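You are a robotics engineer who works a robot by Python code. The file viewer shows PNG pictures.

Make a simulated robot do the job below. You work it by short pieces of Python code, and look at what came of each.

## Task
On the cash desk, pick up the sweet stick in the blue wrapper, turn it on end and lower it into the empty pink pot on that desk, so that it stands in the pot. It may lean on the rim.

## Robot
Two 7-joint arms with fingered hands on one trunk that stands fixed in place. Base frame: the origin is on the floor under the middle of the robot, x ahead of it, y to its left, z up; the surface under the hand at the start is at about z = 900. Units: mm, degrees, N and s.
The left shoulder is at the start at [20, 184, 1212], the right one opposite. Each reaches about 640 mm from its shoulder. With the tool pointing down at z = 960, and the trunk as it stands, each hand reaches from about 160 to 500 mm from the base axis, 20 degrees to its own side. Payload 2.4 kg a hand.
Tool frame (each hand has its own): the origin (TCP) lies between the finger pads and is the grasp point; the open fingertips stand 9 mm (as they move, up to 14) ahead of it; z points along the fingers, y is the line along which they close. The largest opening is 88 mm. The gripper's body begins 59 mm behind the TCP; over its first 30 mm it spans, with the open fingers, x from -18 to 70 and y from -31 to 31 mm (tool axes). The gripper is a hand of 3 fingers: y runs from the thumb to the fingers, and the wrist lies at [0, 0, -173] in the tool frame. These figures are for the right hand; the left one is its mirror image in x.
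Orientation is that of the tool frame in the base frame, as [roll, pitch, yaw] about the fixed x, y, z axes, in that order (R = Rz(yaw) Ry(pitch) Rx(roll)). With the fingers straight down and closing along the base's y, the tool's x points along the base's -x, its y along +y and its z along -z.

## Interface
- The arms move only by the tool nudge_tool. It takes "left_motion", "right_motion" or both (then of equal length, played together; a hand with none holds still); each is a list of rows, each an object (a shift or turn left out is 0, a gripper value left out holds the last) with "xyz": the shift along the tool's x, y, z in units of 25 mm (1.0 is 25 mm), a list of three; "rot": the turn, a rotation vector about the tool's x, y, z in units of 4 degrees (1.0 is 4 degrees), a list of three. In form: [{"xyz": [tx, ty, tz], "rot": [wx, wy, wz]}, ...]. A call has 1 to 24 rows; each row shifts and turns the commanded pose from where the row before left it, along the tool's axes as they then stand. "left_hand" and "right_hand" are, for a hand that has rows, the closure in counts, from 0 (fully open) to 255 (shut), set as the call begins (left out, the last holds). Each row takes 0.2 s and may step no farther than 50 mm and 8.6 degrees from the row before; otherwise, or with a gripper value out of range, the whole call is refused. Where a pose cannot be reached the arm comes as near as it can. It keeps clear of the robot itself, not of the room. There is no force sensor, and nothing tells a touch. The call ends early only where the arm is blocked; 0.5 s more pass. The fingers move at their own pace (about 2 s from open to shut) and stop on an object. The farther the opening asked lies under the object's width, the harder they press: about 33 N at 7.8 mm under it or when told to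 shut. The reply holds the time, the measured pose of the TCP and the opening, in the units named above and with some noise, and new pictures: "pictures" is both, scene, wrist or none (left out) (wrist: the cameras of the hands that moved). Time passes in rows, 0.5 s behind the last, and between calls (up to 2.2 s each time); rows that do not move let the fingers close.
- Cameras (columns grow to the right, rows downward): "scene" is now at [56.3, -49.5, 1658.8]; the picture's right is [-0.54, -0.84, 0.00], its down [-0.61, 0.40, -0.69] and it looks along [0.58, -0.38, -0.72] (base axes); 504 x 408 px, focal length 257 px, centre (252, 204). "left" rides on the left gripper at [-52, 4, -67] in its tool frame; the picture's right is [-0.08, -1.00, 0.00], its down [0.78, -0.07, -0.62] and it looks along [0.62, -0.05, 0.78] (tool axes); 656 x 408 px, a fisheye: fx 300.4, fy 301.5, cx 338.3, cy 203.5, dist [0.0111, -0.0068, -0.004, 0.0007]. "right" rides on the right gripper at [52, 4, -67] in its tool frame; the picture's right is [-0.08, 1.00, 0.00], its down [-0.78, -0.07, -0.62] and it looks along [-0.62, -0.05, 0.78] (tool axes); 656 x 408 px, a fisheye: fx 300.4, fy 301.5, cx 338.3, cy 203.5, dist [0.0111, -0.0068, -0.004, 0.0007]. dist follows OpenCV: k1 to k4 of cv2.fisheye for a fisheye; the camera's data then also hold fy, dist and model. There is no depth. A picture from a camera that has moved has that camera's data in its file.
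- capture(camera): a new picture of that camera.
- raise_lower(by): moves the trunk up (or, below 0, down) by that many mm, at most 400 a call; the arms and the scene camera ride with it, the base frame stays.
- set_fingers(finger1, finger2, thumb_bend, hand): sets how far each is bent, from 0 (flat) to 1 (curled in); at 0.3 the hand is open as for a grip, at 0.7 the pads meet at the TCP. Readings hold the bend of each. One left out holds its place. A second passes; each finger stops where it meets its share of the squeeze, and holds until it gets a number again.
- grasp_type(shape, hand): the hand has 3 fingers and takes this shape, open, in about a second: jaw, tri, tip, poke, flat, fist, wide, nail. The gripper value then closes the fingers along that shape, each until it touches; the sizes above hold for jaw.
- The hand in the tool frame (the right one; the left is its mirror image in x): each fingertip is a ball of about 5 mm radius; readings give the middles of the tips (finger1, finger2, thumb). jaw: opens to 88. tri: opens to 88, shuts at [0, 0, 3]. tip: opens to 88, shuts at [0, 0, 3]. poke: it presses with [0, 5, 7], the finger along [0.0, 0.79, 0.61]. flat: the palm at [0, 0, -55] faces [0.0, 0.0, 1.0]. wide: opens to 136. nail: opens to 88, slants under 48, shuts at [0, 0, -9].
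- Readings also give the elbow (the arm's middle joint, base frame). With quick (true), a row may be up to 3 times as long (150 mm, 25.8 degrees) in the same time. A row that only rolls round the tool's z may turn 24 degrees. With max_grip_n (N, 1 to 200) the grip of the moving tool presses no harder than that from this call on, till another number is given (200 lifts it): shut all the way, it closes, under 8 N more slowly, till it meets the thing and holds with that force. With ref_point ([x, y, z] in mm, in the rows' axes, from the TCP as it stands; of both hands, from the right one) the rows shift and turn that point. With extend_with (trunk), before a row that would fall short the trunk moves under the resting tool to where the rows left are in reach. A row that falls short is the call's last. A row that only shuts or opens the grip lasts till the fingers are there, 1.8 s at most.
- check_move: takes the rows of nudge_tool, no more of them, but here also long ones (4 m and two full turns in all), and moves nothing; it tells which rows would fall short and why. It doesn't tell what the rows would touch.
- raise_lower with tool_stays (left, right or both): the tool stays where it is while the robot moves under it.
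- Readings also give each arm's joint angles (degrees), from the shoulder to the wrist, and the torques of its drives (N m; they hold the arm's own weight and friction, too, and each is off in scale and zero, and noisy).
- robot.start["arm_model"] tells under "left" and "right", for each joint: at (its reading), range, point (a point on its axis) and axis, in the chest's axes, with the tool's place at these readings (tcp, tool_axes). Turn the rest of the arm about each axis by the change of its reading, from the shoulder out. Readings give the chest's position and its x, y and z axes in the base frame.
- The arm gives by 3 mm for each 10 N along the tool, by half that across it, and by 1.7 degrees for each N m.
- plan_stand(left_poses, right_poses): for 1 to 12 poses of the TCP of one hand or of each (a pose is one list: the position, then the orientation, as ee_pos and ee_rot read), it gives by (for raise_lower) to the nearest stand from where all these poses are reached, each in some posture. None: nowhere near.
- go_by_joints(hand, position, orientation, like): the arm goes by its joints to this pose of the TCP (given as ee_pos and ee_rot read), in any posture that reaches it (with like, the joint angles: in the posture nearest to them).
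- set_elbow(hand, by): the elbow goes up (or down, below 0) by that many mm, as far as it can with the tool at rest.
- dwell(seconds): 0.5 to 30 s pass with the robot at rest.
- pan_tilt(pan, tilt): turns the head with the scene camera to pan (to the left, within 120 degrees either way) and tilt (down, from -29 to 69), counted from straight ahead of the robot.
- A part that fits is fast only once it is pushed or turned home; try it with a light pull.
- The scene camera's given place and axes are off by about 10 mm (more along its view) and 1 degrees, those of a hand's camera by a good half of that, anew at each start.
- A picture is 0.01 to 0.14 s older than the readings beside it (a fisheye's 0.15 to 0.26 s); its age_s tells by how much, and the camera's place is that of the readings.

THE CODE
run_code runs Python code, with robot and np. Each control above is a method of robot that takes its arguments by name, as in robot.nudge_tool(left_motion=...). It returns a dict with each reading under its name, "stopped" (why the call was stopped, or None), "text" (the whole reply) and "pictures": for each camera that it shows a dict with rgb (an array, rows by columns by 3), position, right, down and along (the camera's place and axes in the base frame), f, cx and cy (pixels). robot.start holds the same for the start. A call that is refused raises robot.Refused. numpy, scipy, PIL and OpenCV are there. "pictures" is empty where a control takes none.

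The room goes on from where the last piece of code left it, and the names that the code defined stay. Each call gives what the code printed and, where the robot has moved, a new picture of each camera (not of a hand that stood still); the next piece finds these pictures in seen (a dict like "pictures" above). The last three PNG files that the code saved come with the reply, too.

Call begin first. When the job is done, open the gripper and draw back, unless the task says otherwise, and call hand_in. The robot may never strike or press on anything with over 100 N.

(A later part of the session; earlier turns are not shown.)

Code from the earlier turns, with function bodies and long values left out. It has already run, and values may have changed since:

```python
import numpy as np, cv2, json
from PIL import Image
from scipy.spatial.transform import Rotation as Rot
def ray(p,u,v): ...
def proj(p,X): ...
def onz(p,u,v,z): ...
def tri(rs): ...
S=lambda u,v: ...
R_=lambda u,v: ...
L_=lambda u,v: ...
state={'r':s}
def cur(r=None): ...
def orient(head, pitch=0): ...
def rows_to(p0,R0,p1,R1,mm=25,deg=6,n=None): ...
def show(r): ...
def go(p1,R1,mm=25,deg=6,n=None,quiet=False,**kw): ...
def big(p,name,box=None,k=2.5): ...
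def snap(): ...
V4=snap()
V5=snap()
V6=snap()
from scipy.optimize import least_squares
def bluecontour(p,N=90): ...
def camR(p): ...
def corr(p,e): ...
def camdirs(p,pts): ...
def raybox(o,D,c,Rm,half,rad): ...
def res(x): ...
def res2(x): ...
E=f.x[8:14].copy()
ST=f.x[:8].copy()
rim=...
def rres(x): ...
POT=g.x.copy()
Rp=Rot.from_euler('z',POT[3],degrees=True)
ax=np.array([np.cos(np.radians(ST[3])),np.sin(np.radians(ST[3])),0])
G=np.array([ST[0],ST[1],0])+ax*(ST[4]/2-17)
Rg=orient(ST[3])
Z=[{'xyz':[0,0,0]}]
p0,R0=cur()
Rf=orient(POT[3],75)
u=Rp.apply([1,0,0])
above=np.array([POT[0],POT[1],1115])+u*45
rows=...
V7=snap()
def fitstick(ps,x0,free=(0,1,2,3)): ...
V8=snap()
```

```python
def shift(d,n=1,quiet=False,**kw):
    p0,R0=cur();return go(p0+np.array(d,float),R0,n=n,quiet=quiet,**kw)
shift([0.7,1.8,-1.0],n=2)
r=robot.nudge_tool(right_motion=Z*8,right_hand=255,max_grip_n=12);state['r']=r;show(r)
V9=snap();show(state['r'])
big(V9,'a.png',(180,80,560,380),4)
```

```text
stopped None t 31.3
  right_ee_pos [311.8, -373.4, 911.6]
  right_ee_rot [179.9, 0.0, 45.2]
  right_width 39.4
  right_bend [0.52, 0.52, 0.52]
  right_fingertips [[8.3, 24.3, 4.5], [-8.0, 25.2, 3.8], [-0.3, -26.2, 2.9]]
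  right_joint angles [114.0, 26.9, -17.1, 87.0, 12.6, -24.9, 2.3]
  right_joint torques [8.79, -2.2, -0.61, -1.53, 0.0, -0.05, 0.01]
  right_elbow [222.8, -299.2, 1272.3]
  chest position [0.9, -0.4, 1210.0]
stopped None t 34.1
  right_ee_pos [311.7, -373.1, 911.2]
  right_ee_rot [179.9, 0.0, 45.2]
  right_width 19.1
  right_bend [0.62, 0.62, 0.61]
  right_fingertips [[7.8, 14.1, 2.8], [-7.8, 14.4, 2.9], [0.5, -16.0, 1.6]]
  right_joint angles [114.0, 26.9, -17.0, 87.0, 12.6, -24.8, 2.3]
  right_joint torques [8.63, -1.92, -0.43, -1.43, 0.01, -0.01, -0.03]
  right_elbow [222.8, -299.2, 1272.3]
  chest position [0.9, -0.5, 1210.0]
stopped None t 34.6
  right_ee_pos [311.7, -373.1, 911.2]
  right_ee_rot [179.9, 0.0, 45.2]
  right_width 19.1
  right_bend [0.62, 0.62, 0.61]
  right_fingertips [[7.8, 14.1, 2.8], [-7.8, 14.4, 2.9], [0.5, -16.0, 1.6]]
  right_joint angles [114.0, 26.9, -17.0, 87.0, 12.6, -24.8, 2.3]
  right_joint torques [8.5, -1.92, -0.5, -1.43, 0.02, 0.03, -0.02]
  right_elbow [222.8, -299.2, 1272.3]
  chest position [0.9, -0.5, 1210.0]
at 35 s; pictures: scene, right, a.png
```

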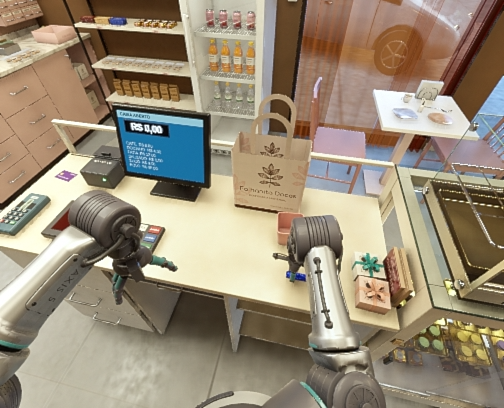

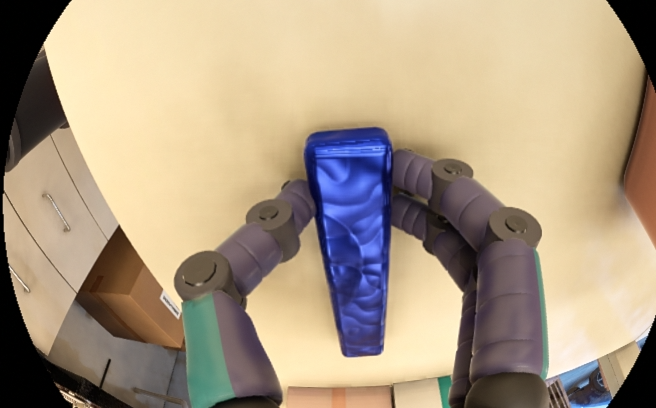

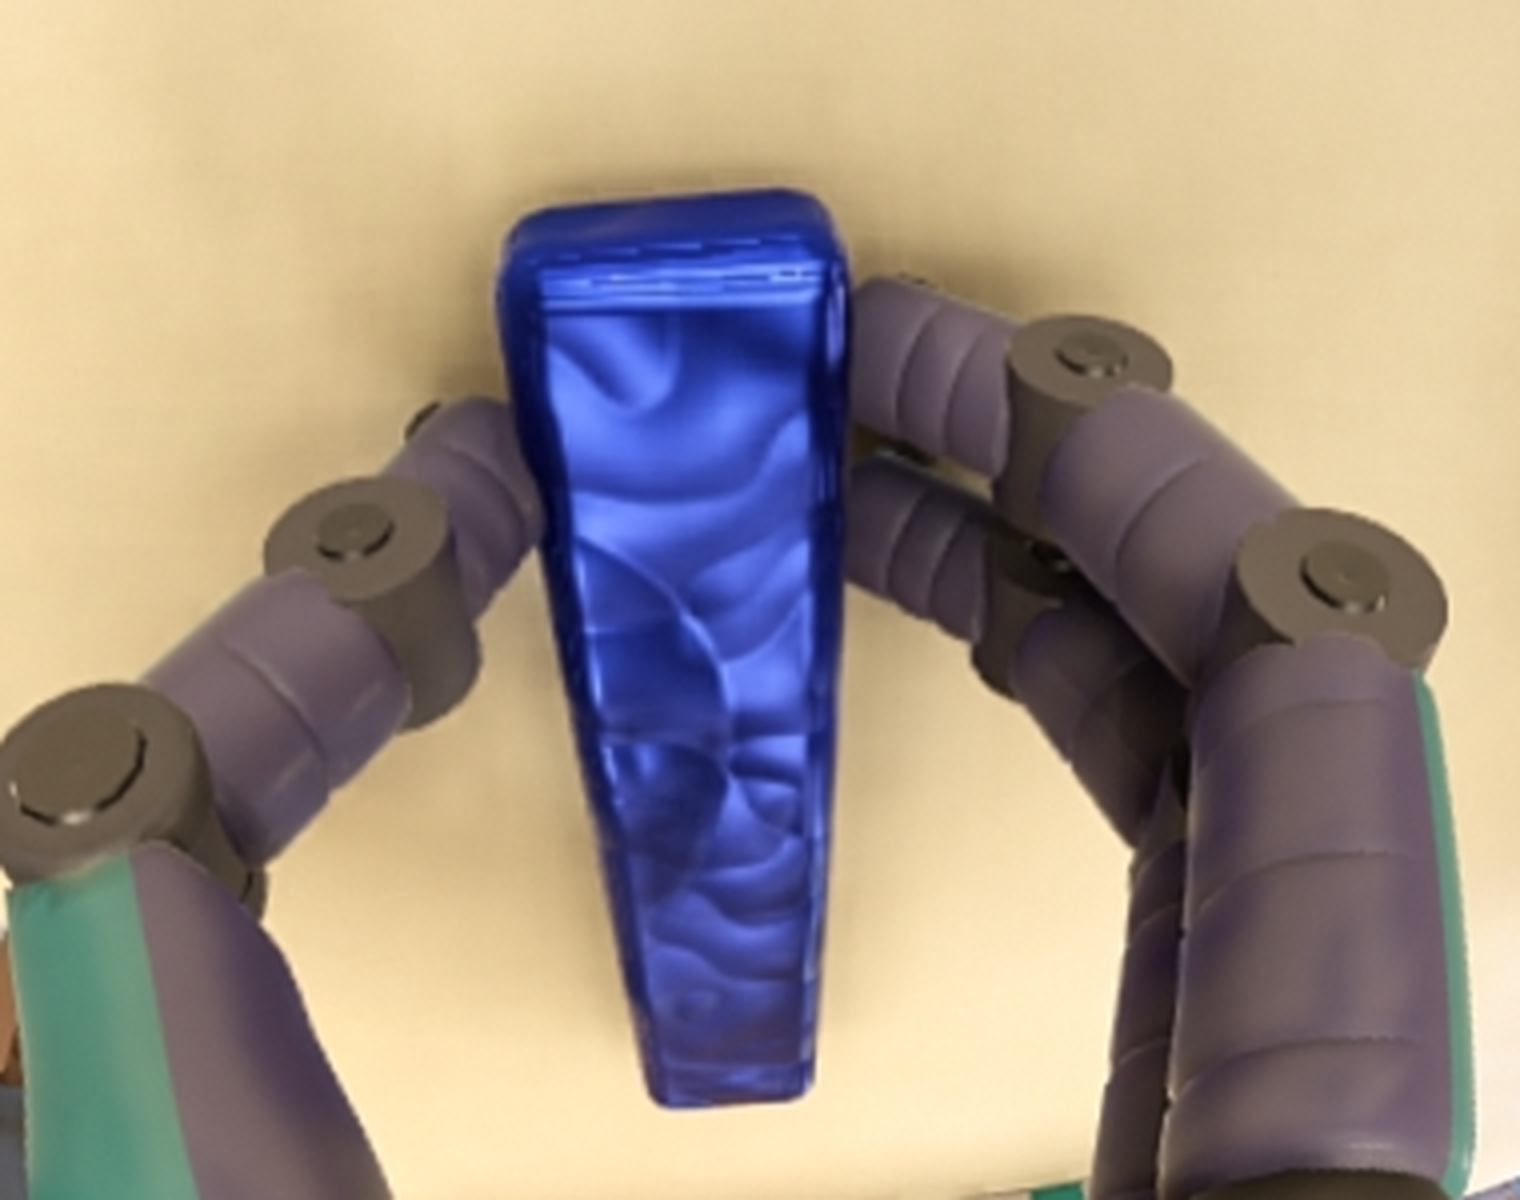

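```python
r=robot.nudge_tool(right_motion=Z*4,right_hand=160);state['r']=r;print(r['right_width'],r['right_ee_pos'])
for i in range(4):
    if cur()[0][2]<909.6: break
    r=shift([0,0,-1.0],quiet=True);print(r['right_ee_pos'],r['right_ee_rot'],r['right_fingertips'],r['right_joint torques'])
V8=snap();show(state['r'])
print(fitstick([V8],ST))
big(V8,'a.png',(180,80,560,380),4)
```

```text
32.5 [311.7, -373.1, 911.3]
[313.1, -374.6, 909.4] [179.8, 0.0, 45.2] [[8.6, 20.4, 4.3], [-7.4, 20.9, 3.2], [-0.1, -23.1, 3.3]] [7.51, -1.37, -0.13, -1.03, 0.06, 0.04, -0.02]
stopped None t 37.6
  right_ee_pos [313.1, -374.5, 909.4]
  right_ee_rot [179.8, 0.1, 45.3]
  right_width 32.9
  right_bend [0.55, 0.55, 0.55]
  right_fingertips [[8.6, 20.4, 4.3], [-7.4, 20.9, 3.2], [-0.1, -23.1, 3.3]]
  right_joint angles [113.8, 26.9, -17.0, 86.9, 12.6, -24.7, 2.3]
  right_joint torques [7.56, -1.94, -0.32, -0.91, 0.02, -0.04, -0.01]
  right_elbow [222.8, -299.2, 1272.3]
  chest position [0.8, -0.3, 1210.0]
(array([ 279.38, -403.36,  902.06,   45.67]), np.float64(0.24673644520452187))
at 38 s; pictures: scene, right, a.png
```

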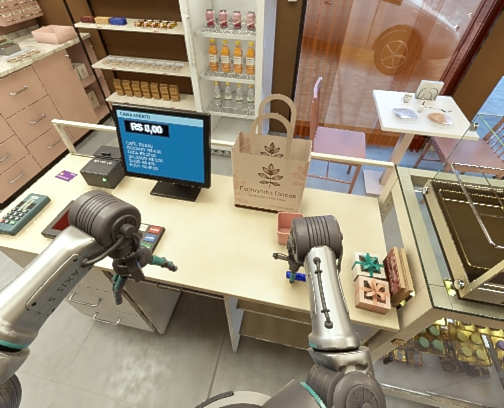

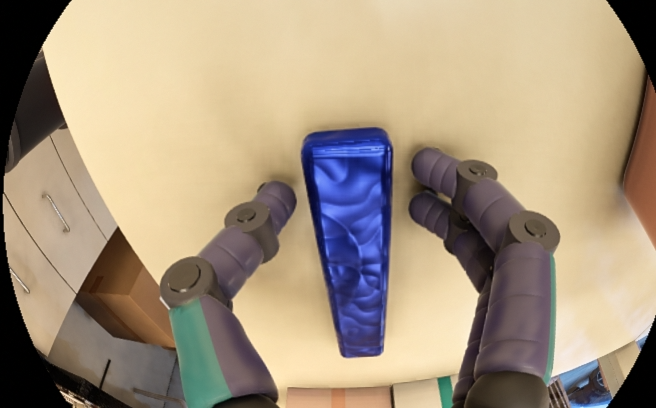

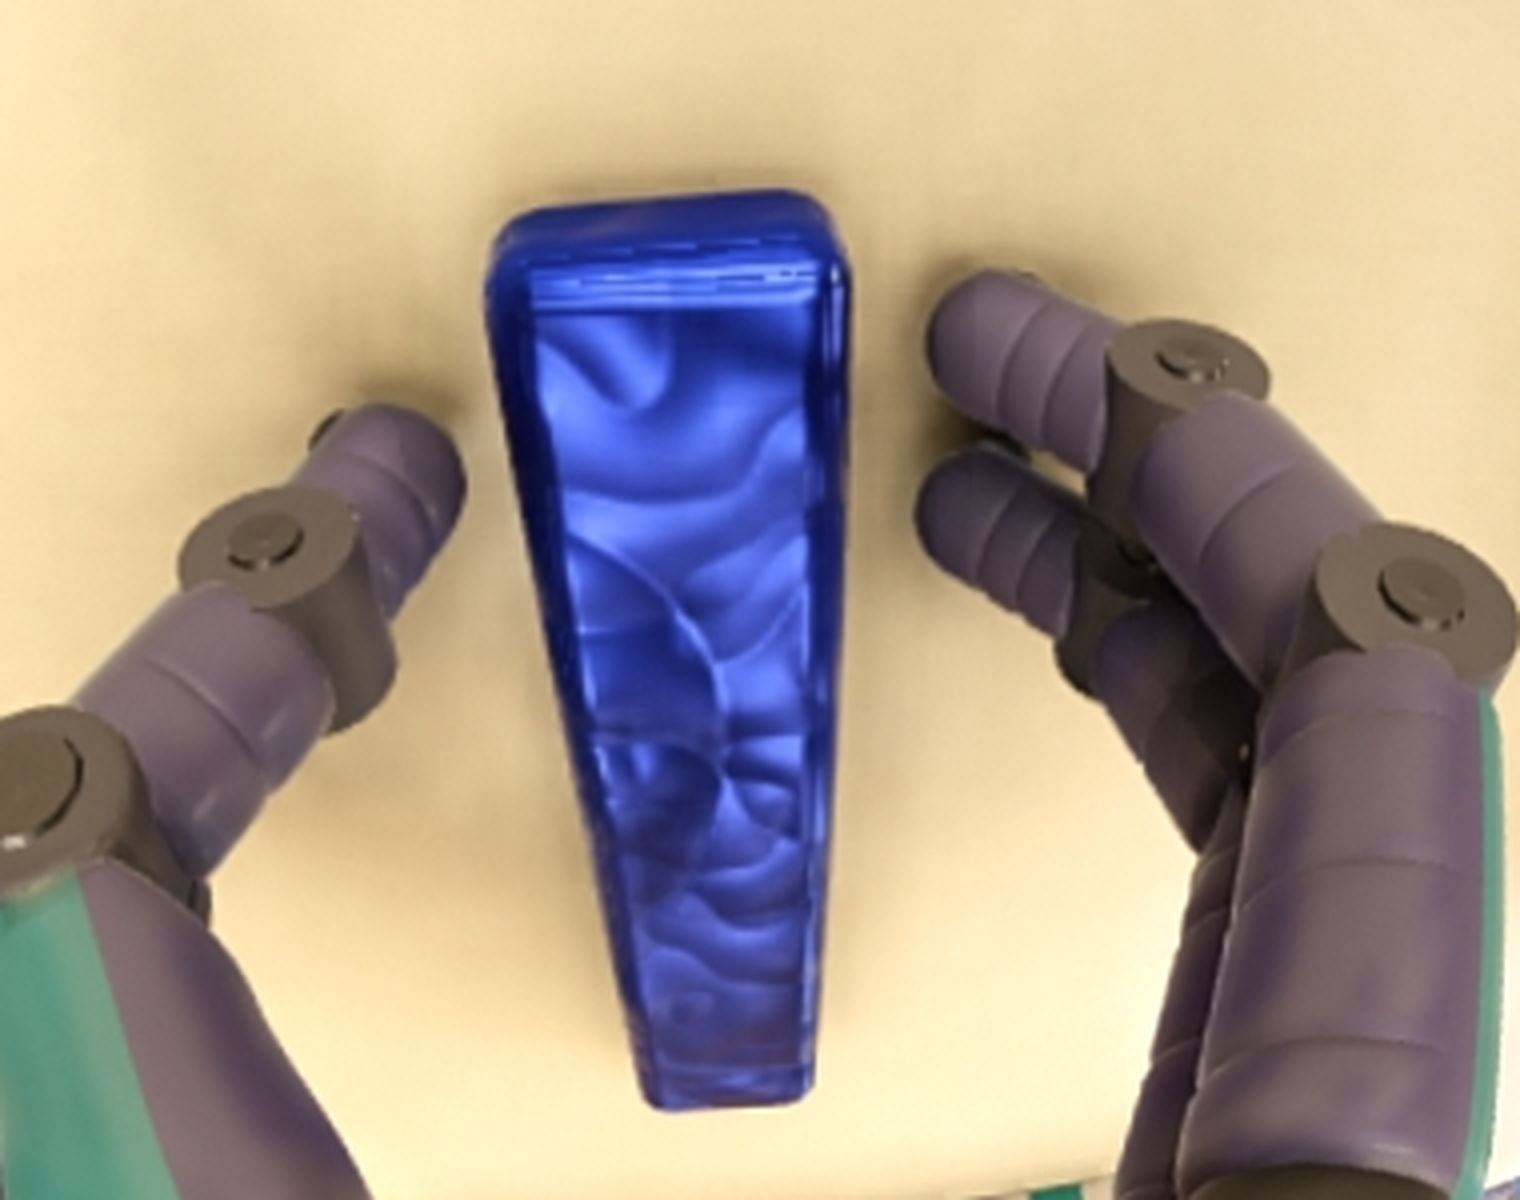

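```python
r=robot.nudge_tool(right_motion=Z*6,right_hand=255,max_grip_n=15);state['r']=r;show(r)
V9=snap()
shift([0,0,15],n=5)
V10=snap()
def inhand(p):
    # pose of the stick in the tool frame from its outline (parts hidden by fingers are down-weighted)
    c=bluecontour(p,140);d=camdirs(p,c);q=corr(p,E);pt,Rt=p['tcp']
    o=Rt.inv().apply(q['position']-pt);D=Rt.inv().apply(d@camR(q).T)
    def rs(x): return np.r_[raybox(o,D,x[:3],Rot.from_rotvec(np.radians(x[3:])).as_matrix(),ST[4:7]/2,ST[7]),x[3]/10]
    f=least_squares(rs,[-45,0,3,0,0,0],loss='soft_l1',f_scale=.3);return f.x,np.std(f.fun)
print(inhand(V9),inhand(V10))
big(V10,'a.png',(180,80,560,380),4)
```

```text
stopped None t 39.1
  right_ee_pos [310.6, -373.1, 909.7]
  right_ee_rot [-179.9, 0.0, 45.2]
  right_width 20.6
  right_bend [0.62, 0.62, 0.61]
  right_fingertips [[7.9, 14.5, 3.1], [-7.6, 15.1, 2.6], [0.1, -14.0, 1.7]]
  right_joint angles [113.7, 27.0, -16.9, 86.8, 12.6, -24.7, 2.3]
  right_joint torques [8.13, -1.68, -0.54, -1.31, 0.0, -0.02, 0.0]
  right_elbow [220.6, -299.8, 1270.0]
  chest position [0.9, -0.4, 1210.0]
stopped None t 41.1
  right_ee_pos [311.6, -374.3, 922.6]
  right_ee_rot [-179.9, 0.0, 45.2]
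  right_width 20.7
  right_bend [0.62, 0.62, 0.61]
  right_fingertips [[7.9, 14.5, 3.1], [-7.6, 15.1, 2.6], [0.1, -14.0, 1.7]]
  right_joint angles [117.1, 26.3, -18.6, 88.9, 12.2, -25.8, 2.4]
  right_joint torques [8.3, -2.7, -0.57, -1.75, 0.02, -0.07, 0.02]
  right_elbow [221.5, -296.6, 1285.5]
  chest position [0.9, -0.5, 1210.0]
(array([-44.59,   2.72,   4.55,   2.79,   0.05,  -0.  ]), np.float64(0.2895861239733639)) (array([-45.1 ,   1.42,   3.84,   1.32,   1.61,  -0.03]), np.float64(0.35841649966820904))
at 42 s; pictures: scene, right, a.png
```

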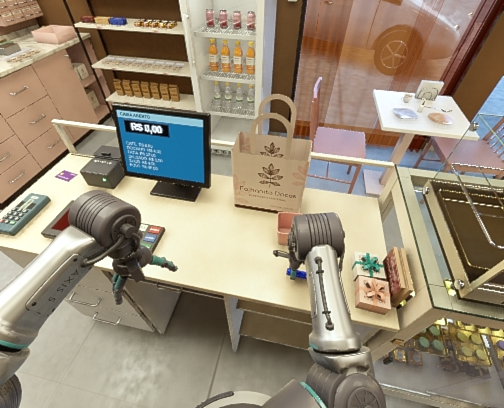

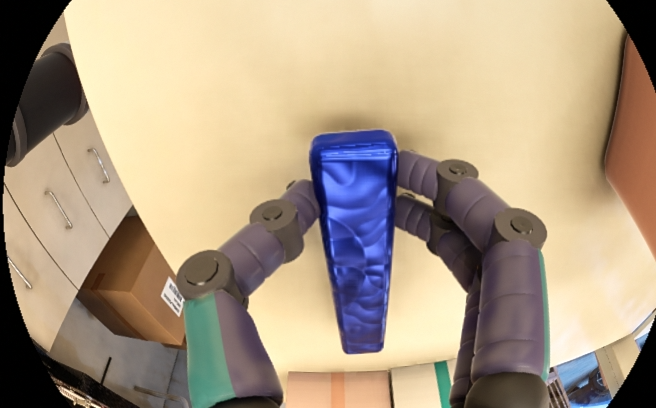

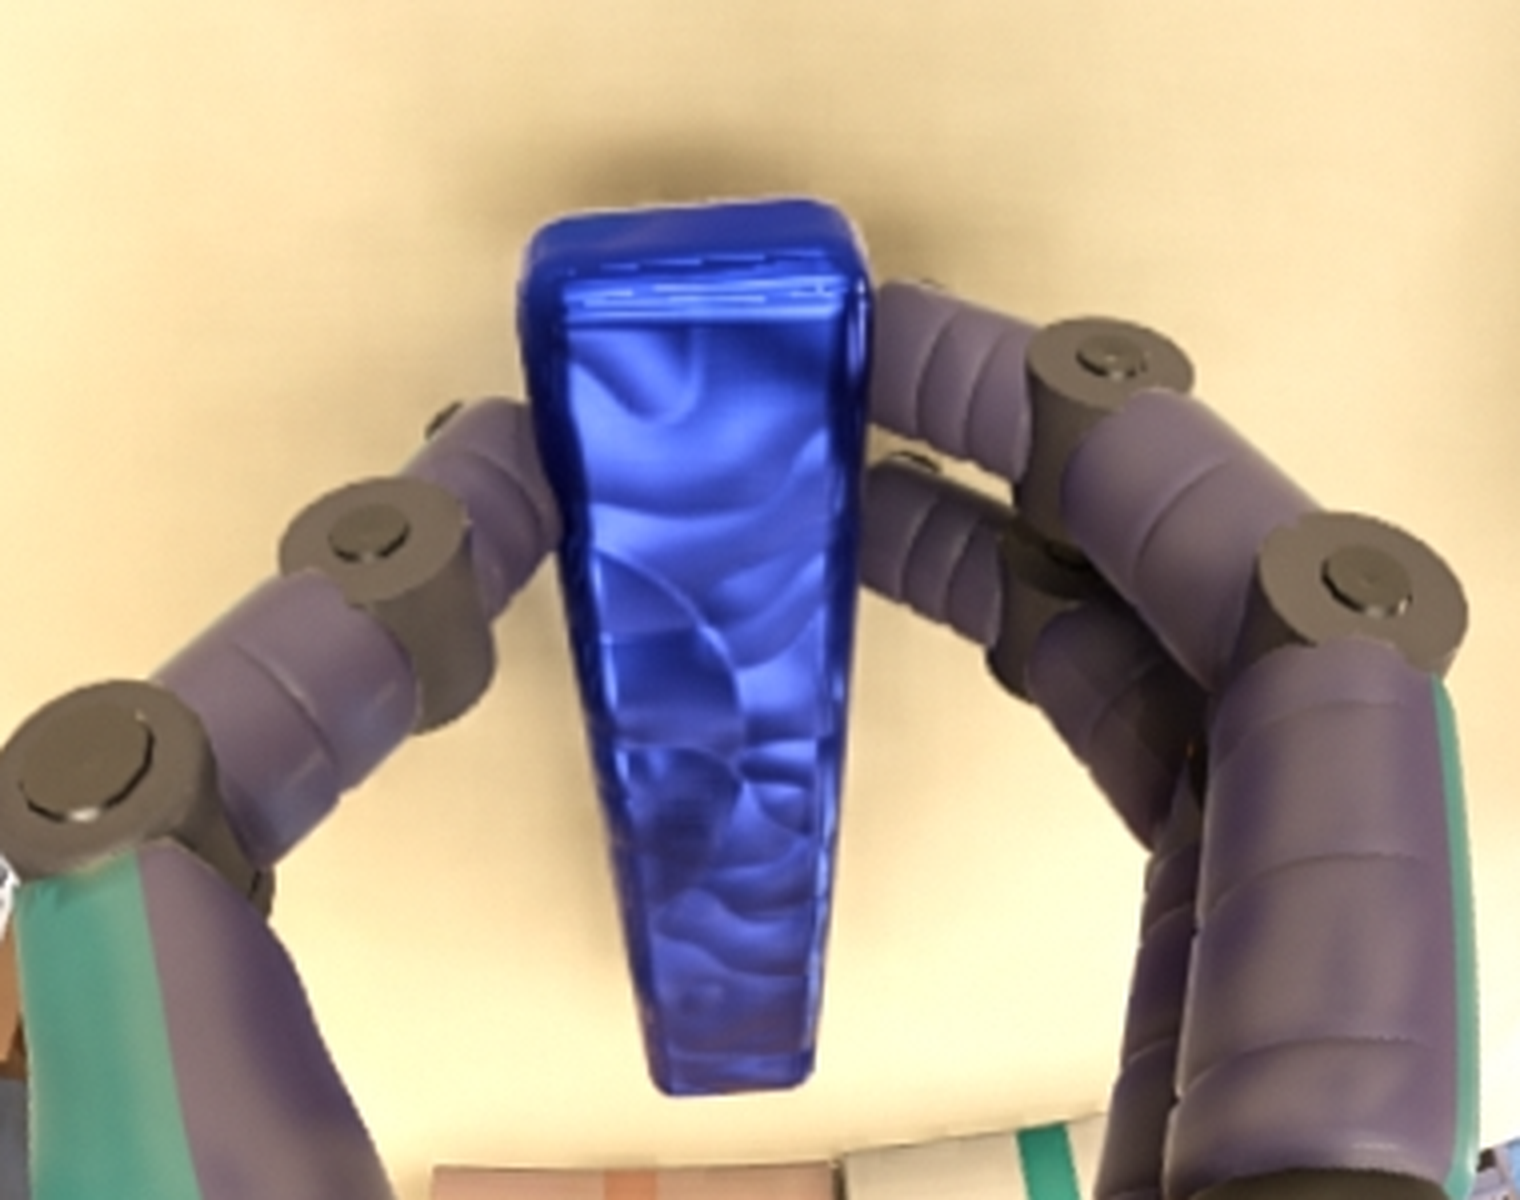

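```python
shift([0,0,80],n=8,quiet=True)
p0,R0=cur()
pA=np.array([350,-395,1080.]);RA=orient(POT[3],20)
print(robot.check_move(right_motion=rows_to(p0,R0,pA,RA,deg=5))['text'])
go(pA,RA,deg=5)
V11=snap();print(inhand(V11))
p0,R0=cur()
pB=np.array([420,-447,1120.]);RB=orient(POT[3],76)
print(robot.check_move(right_motion=rows_to(p0,R0,pB,RB,deg=4))['text'])
```

```text
every row is in reach
right fingertips at the last pose, as now bent (base frame): [[348.0, -412.0, 1080.0], [336.0, -402.0, 1075.0], [360.0, -384.0, 1078.0]]
stopped None t 47.5
  right_ee_pos [350.3, -394.3, 1080.1]
  right_ee_rot [179.8, -20.0, -39.0]
  right_width 20.7
  right_bend [0.62, 0.62, 0.61]
  right_fingertips [[7.9, 14.5, 3.1], [-7.6, 15.1, 2.6], [0.1, -14.0, 1.7]]
  right_joint angles [137.9, 3.2, -40.3, 100.6, 44.5, -29.6, 62.9]
  right_joint torques [8.29, -1.43, -1.14, -1.85, 0.03, 0.16, -0.05]
  right_elbow [195.3, -211.9, 1373.8]
  chest position [0.9, -0.4, 1210.0]
(array([-43.7 ,   2.55,   4.9 ,   4.21,   2.6 ,   0.26]), np.float64(0.3865009207534901))
every row is in reach
right fingertips at the last pose, as now bent (base frame): [[415.0, -462.0, 1127.0], [412.0, -460.0, 1112.0], [431.0, -438.0, 1120.0]]
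at 48 s; pictures: scene, right
```

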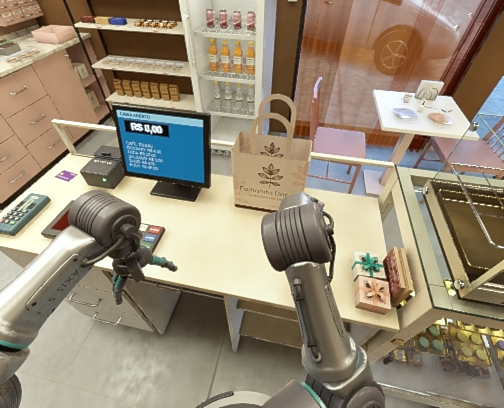

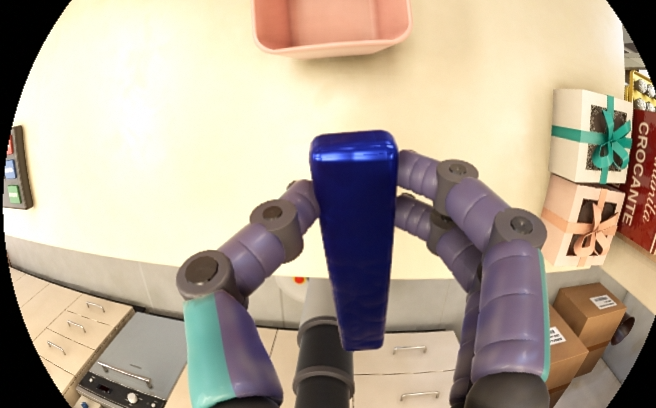

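```python
go(pB,RB,deg=3.5)
V12=snap();print(inhand(V12))
big(V12,'a.png')
```

```text
stopped None t 51.8
  right_ee_pos [420.4, -445.8, 1118.9]
  right_ee_rot [-178.7, -75.7, -40.4]
  right_width 20.4
  right_bend [0.62, 0.62, 0.61]
  right_fingertips [[7.9, 14.5, 3.1], [-7.6, 15.1, 2.6], [0.1, -14.0, 1.7]]
  right_joint angles [142.0, 41.2, -7.7, 107.0, 12.5, 55.6, 59.2]
  right_joint torques [7.55, -3.81, 0.99, -1.38, -0.09, 0.23, 0.0]
  right_elbow [149.8, -346.5, 1335.1]
  chest position [1.0, -0.5, 1210.5]
(array([-42.62,   3.07,   6.34,   3.64,   1.93,  -0.16]), np.float64(0.43738557683218393))
at 52 s; pictures: scene, right, a.png
```

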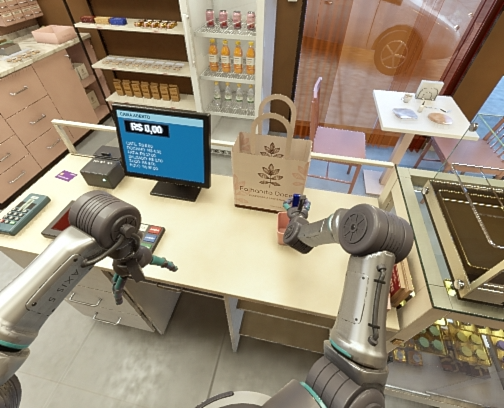

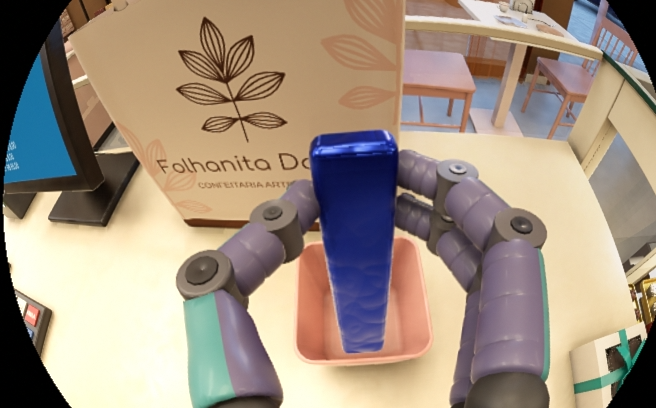

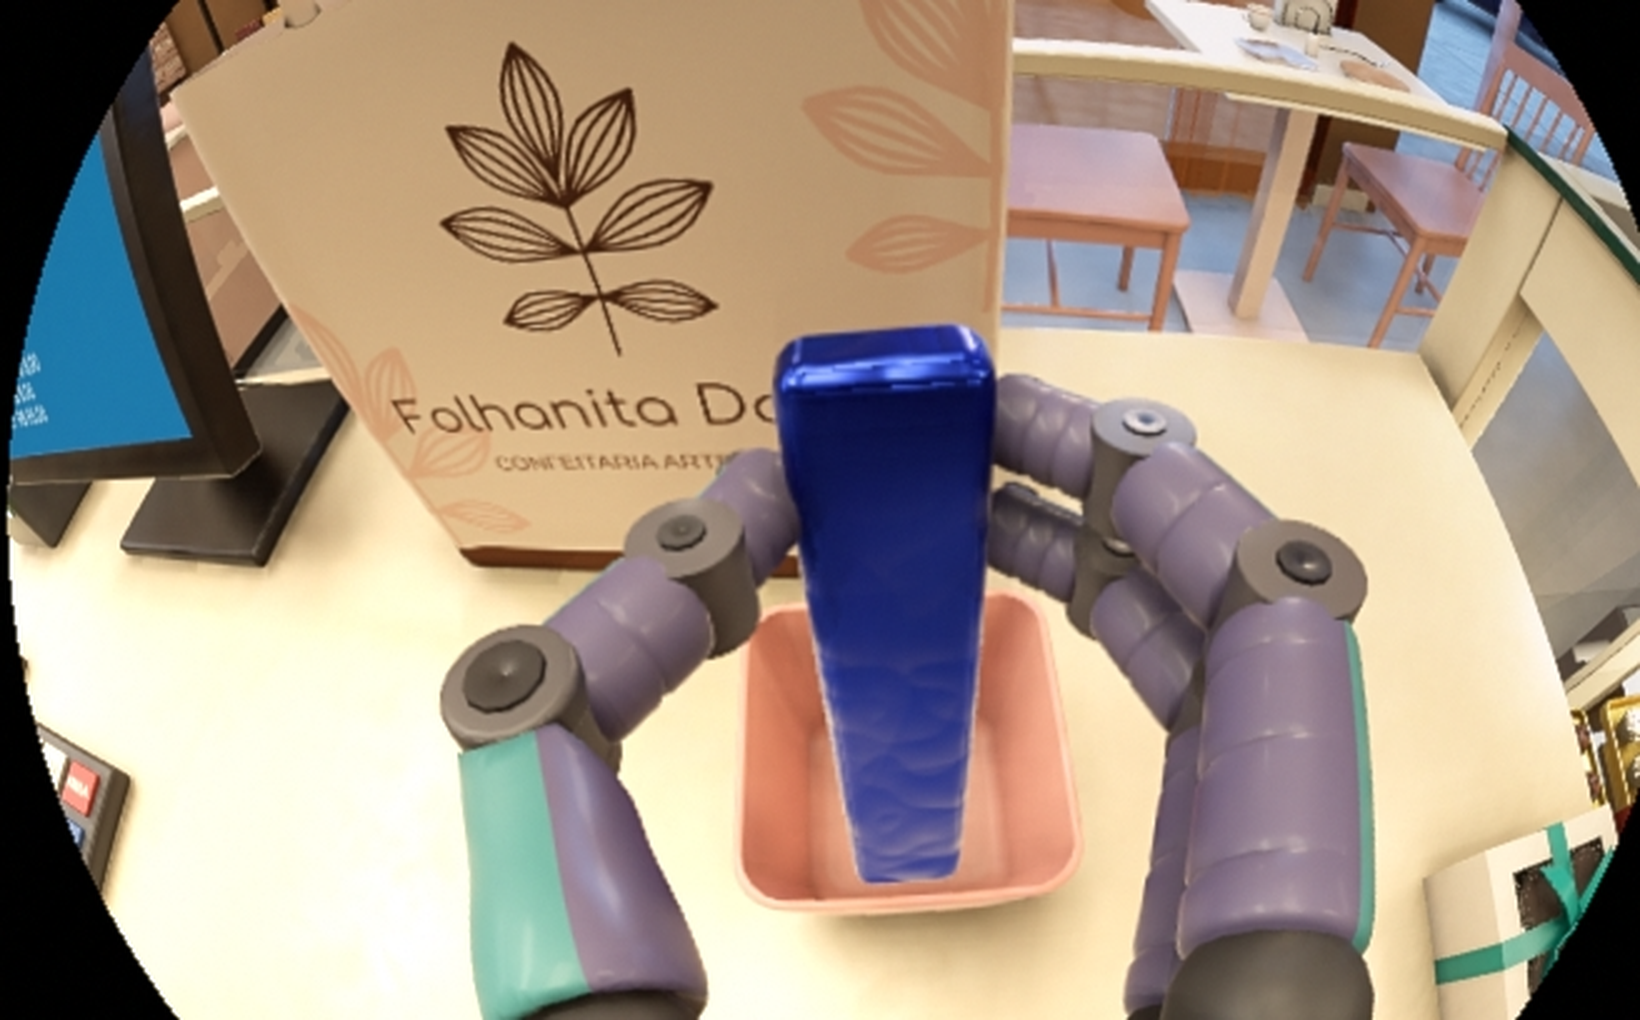

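```python
rim[4]=(V12,[(745,680),(740,760),(738,840),(820,907),(900,904),(990,897),(1076,810),(1063,720),(1050,650),(1000,597),(795,608)])
g=least_squares(lambda x:rres(np.r_[x,10]),POT);print(g.x,g.fun)
POT=g.x.copy();Rp=Rot.from_euler('z',POT[3],degrees=True)
def topot(X): return Rp.inv().apply(np.array(X)-[POT[0],POT[1],0])
def frompot(X): return Rp.apply(X)+[POT[0],POT[1],0]
IH=np.array([-44.5,1.2,4.2]);IR=Rot.from_rotvec(np.radians([0,2,0]))
def stickinfo(pose=None):
    p,R=pose or cur();c=p+R.apply(IH);Rs=R*IR;a=Rs.apply([1,0,0]);n=Rs.apply([0,0,1])
    bot=c-a*ST[4]/2;far=bot+n*ST[6]/2;t=(POT[2]-far[2])/a[2]
    print('bottom centre (pot frame)',topot(bot),'lean',round(np.degrees(np.arccos(a[2])),1),'far face at rim height',topot(far+a*t),'tcp',topot(p))
stickinfo()
RC=orient(POT[3],75)
def tcp_for(botpot,R):
    return frompot(botpot)+(R*IR).apply([ST[4]/2,0,0])-R.apply(IH)
go(tcp_for([5,0,1000],RC),RC,mm=8)
V13=snap();stickinfo();print(inhand(V13))
big(V13,'a.png')
```

```text
[ 434.9  -459.59  986.5   -39.21   90.34   90.32] [-1.39 -0.62  0.08 -1.74 -0.77  0.34 -0.06 -1.52 -0.19 -0.68  2.11  2.07
  1.62 -0.07  1.73  2.21 -0.67 -0.4  -0.39 -0.26 -0.98 -1.59 -0.83 -0.83
 -0.81  0.5   1.43  1.62  0.83  1.05  0.44 -0.35 -0.25 -0.47 -0.59 -0.4
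 -0.7  -0.91 -1.01  1.41  0.25 -1.87 -1.42 -1.63  0.16  0.12  0.01  2.33
  2.41  1.96 -1.04 -0.24]
bottom centre (pot frame) [ -40.46    0.64 1014.34] lean 12.4 far face at rim height [-40.67   0.77 986.5 ] tcp [ -20.18    1.33 1118.9 ]
stopped None t 54.1
  right_ee_pos [457.8, -476.7, 1105.2]
  right_ee_rot [-179.2, -75.2, -40.1]
  right_width 20.4
  right_bend [0.62, 0.62, 0.61]
  right_fingertips [[7.9, 14.5, 3.1], [-7.6, 15.1, 2.6], [0.1, -14.0, 1.7]]
  right_joint angles [130.4, 41.4, -2.6, 89.1, 13.0, 45.5, 59.4]
  right_joint torques [7.28, -3.3, 1.03, -2.1, -0.13, 0.16, -0.04]
  right_elbow [172.1, -344.2, 1308.1]
  chest position [1.0, -0.5, 1210.5]
bottom centre (pot frame) [   7.47    0.19 1000.79] lean 12.8 far face at rim height [ 10.14   0.24 986.5 ] tcp [  28.47    1.01 1105.2 ]
(array([-43.3 ,   1.05,   5.05,   0.65,   2.45,   0.05]), np.float64(0.4717571793217254))
at 55 s; pictures: scene, right, a.png
```

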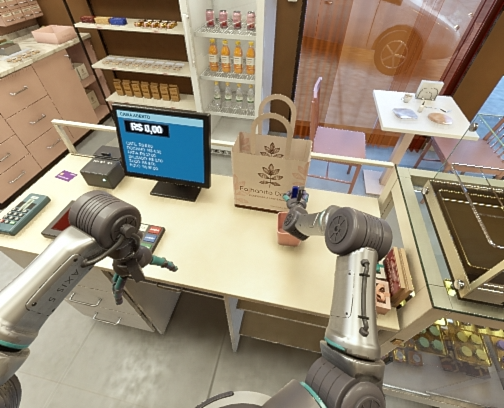

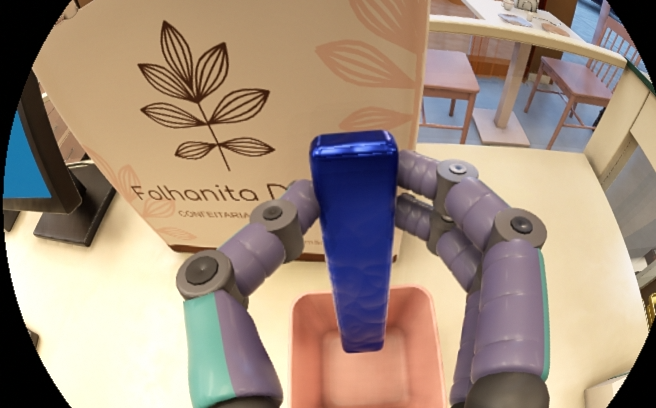

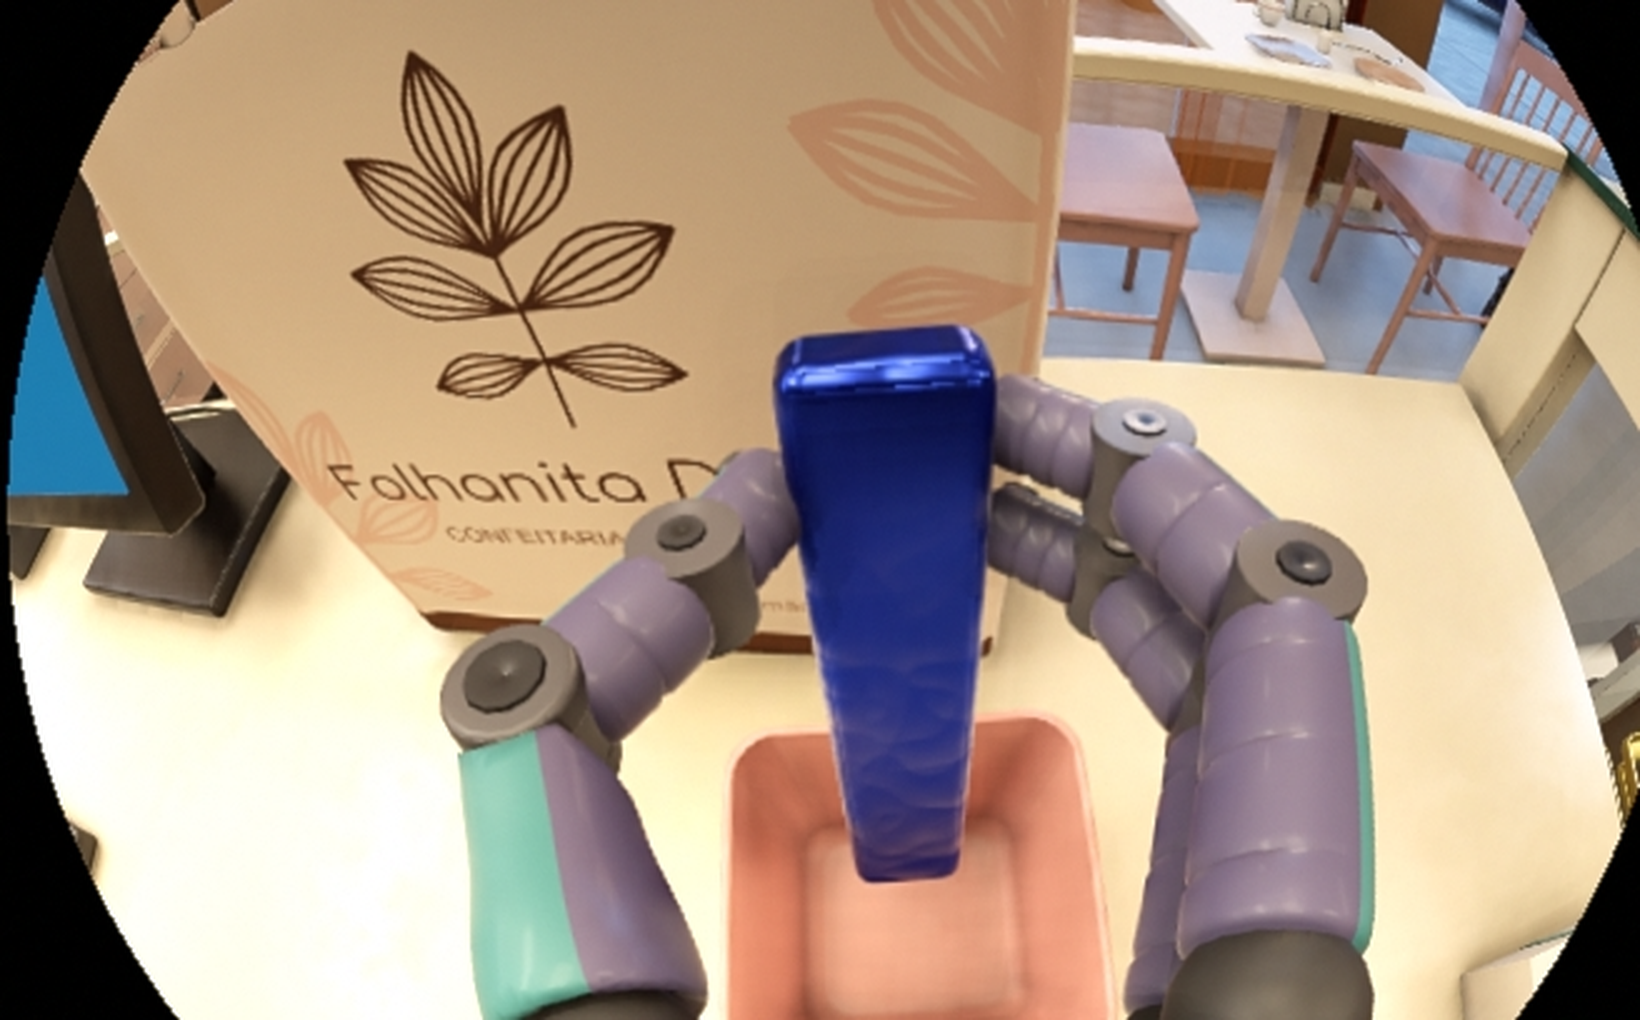

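```python
shift([0,0,-60],n=8)
V14=snap();stickinfo();print(inhand(V14))
def overlay(p,name,box=(180,100,560,408),k=4):
    q=corr(p,E);im=cv2.resize(p['rgb'],None,fx=k,fy=k,interpolation=cv2.INTER_CUBIC)
    for sgn in(-1,1):
        for t in np.linspace(-35,35,15):
            for X in([sgn*POT[4]/2,t,POT[2]],[t,sgn*POT[5]/2,POT[2]]):
                uv=(proj(q,frompot(X))+.5)*k;cv2.circle(im,(int(uv[0]),int(uv[1])),2,(0,160,0),-1)
    Image.fromarray(im).crop([k*b for b in box]).save(name)
overlay(V14,'a.png');overlay(V13,'b.png')
```

```text
stopped None t 56.6
  right_ee_pos [457.9, -476.8, 1044.5]
  right_ee_rot [-179.3, -75.1, -39.8]
  right_width 20.4
  right_bend [0.62, 0.62, 0.61]
  right_fingertips [[7.9, 14.5, 3.1], [-7.6, 15.1, 2.6], [0.1, -14.0, 1.7]]
  right_joint angles [115.1, 42.7, 3.8, 82.7, 7.4, 49.8, 65.8]
  right_joint torques [8.28, -2.76, 0.82, -1.8, -0.08, 0.21, 0.0]
  right_elbow [188.9, -345.9, 1264.4]
  chest position [1.0, -0.5, 1210.5]
bottom centre (pot frame) [  7.38   0.37 940.22] lean 12.9 far face at rim height [ 23.9    0.24 986.5 ] tcp [  28.57    1.22 1044.6 ]
(array([-43.23,   2.23,   5.26,   2.37,   2.26,   0.11]), np.float64(0.5973585563188467))
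at 57 s; pictures: scene, right, a.png, b.png
```

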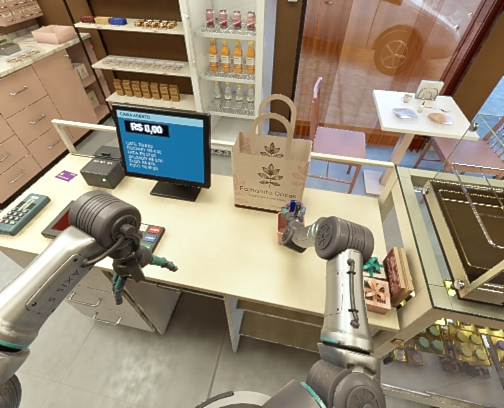

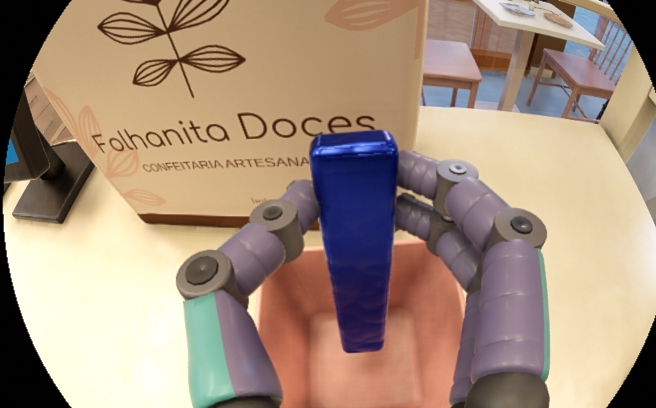

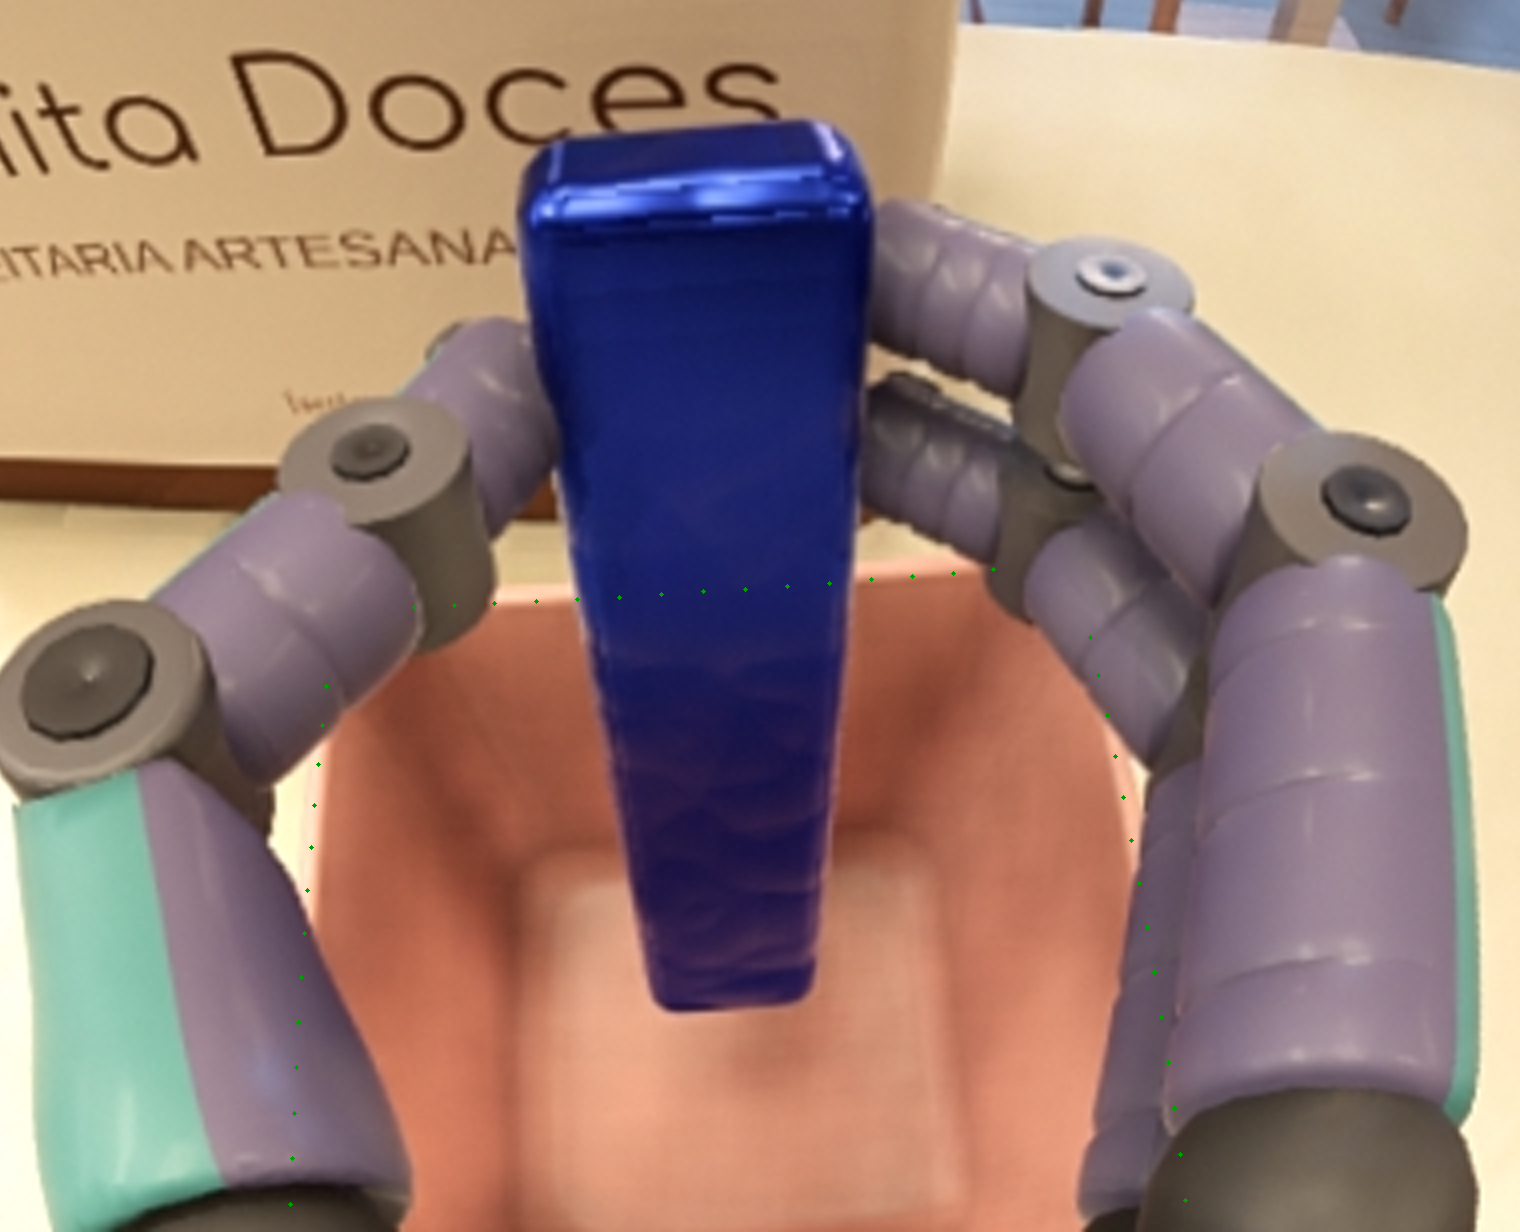

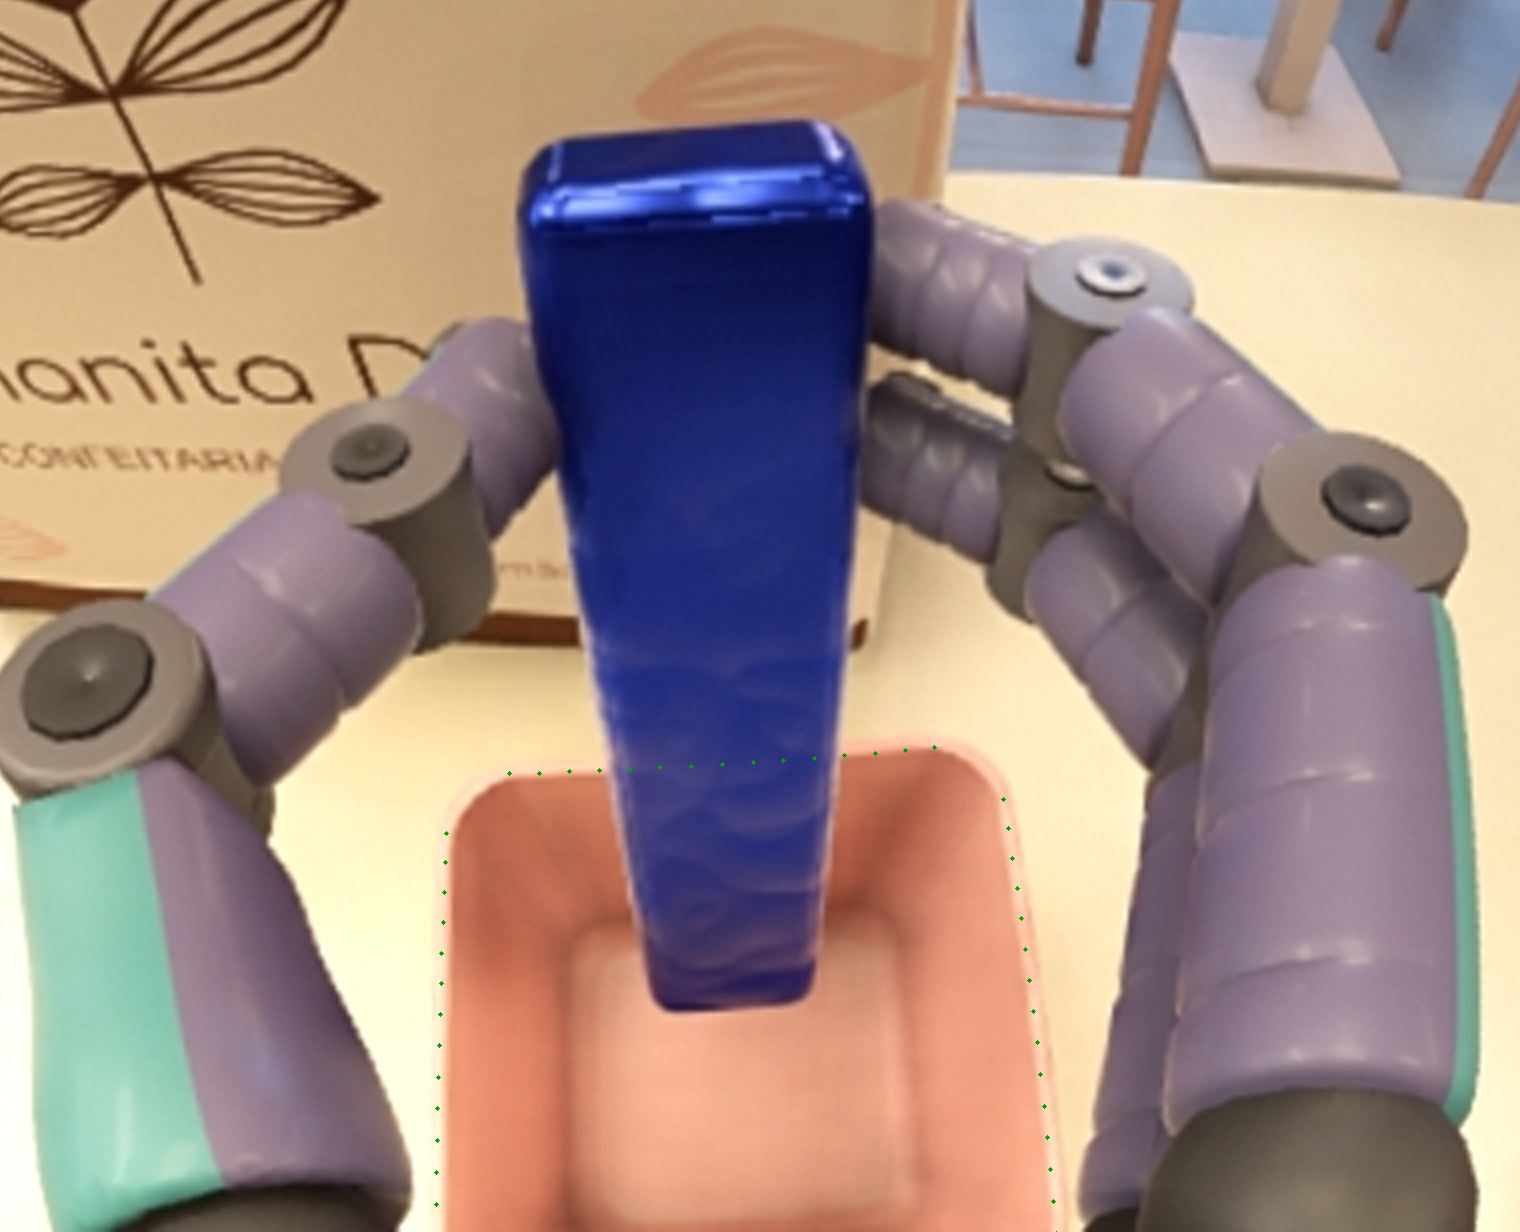

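```python
u=Rp.apply([1,0,0])
shift(u*8+[0,0,-27],n=8)
V15=snap();stickinfo();print(inhand(V15))
overlay(V15,'a.png')
```

```text
stopped None t 59.0
  right_ee_pos [462.2, -480.4, 1017.8]
  right_ee_rot [-179.0, -75.1, -40.0]
  right_width 20.4
  right_bend [0.62, 0.62, 0.61]
  right_fingertips [[7.8, 14.8, 3.3], [-7.9, 14.0, 2.3], [0.1, -14.0, 1.7]]
  right_joint angles [106.6, 41.9, 7.0, 75.8, 6.0, 48.9, 69.0]
  right_joint torques [8.46, -1.1, 0.7, -1.8, -0.08, 0.29, 0.01]
  right_elbow [198.0, -341.5, 1238.6]
  chest position [1.0, -0.5, 1210.5]
bottom centre (pot frame) [ 12.96   0.06 913.42] lean 12.9 far face at rim height [ 35.61  -0.21 986.5 ] tcp [  34.14    0.86 1017.8 ]
(array([-43.32,   3.06,   5.54,   0.98,   0.95,   0.01]), np.float64(0.5164533531331529))
at 60 s; pictures: scene, right, a.png
```

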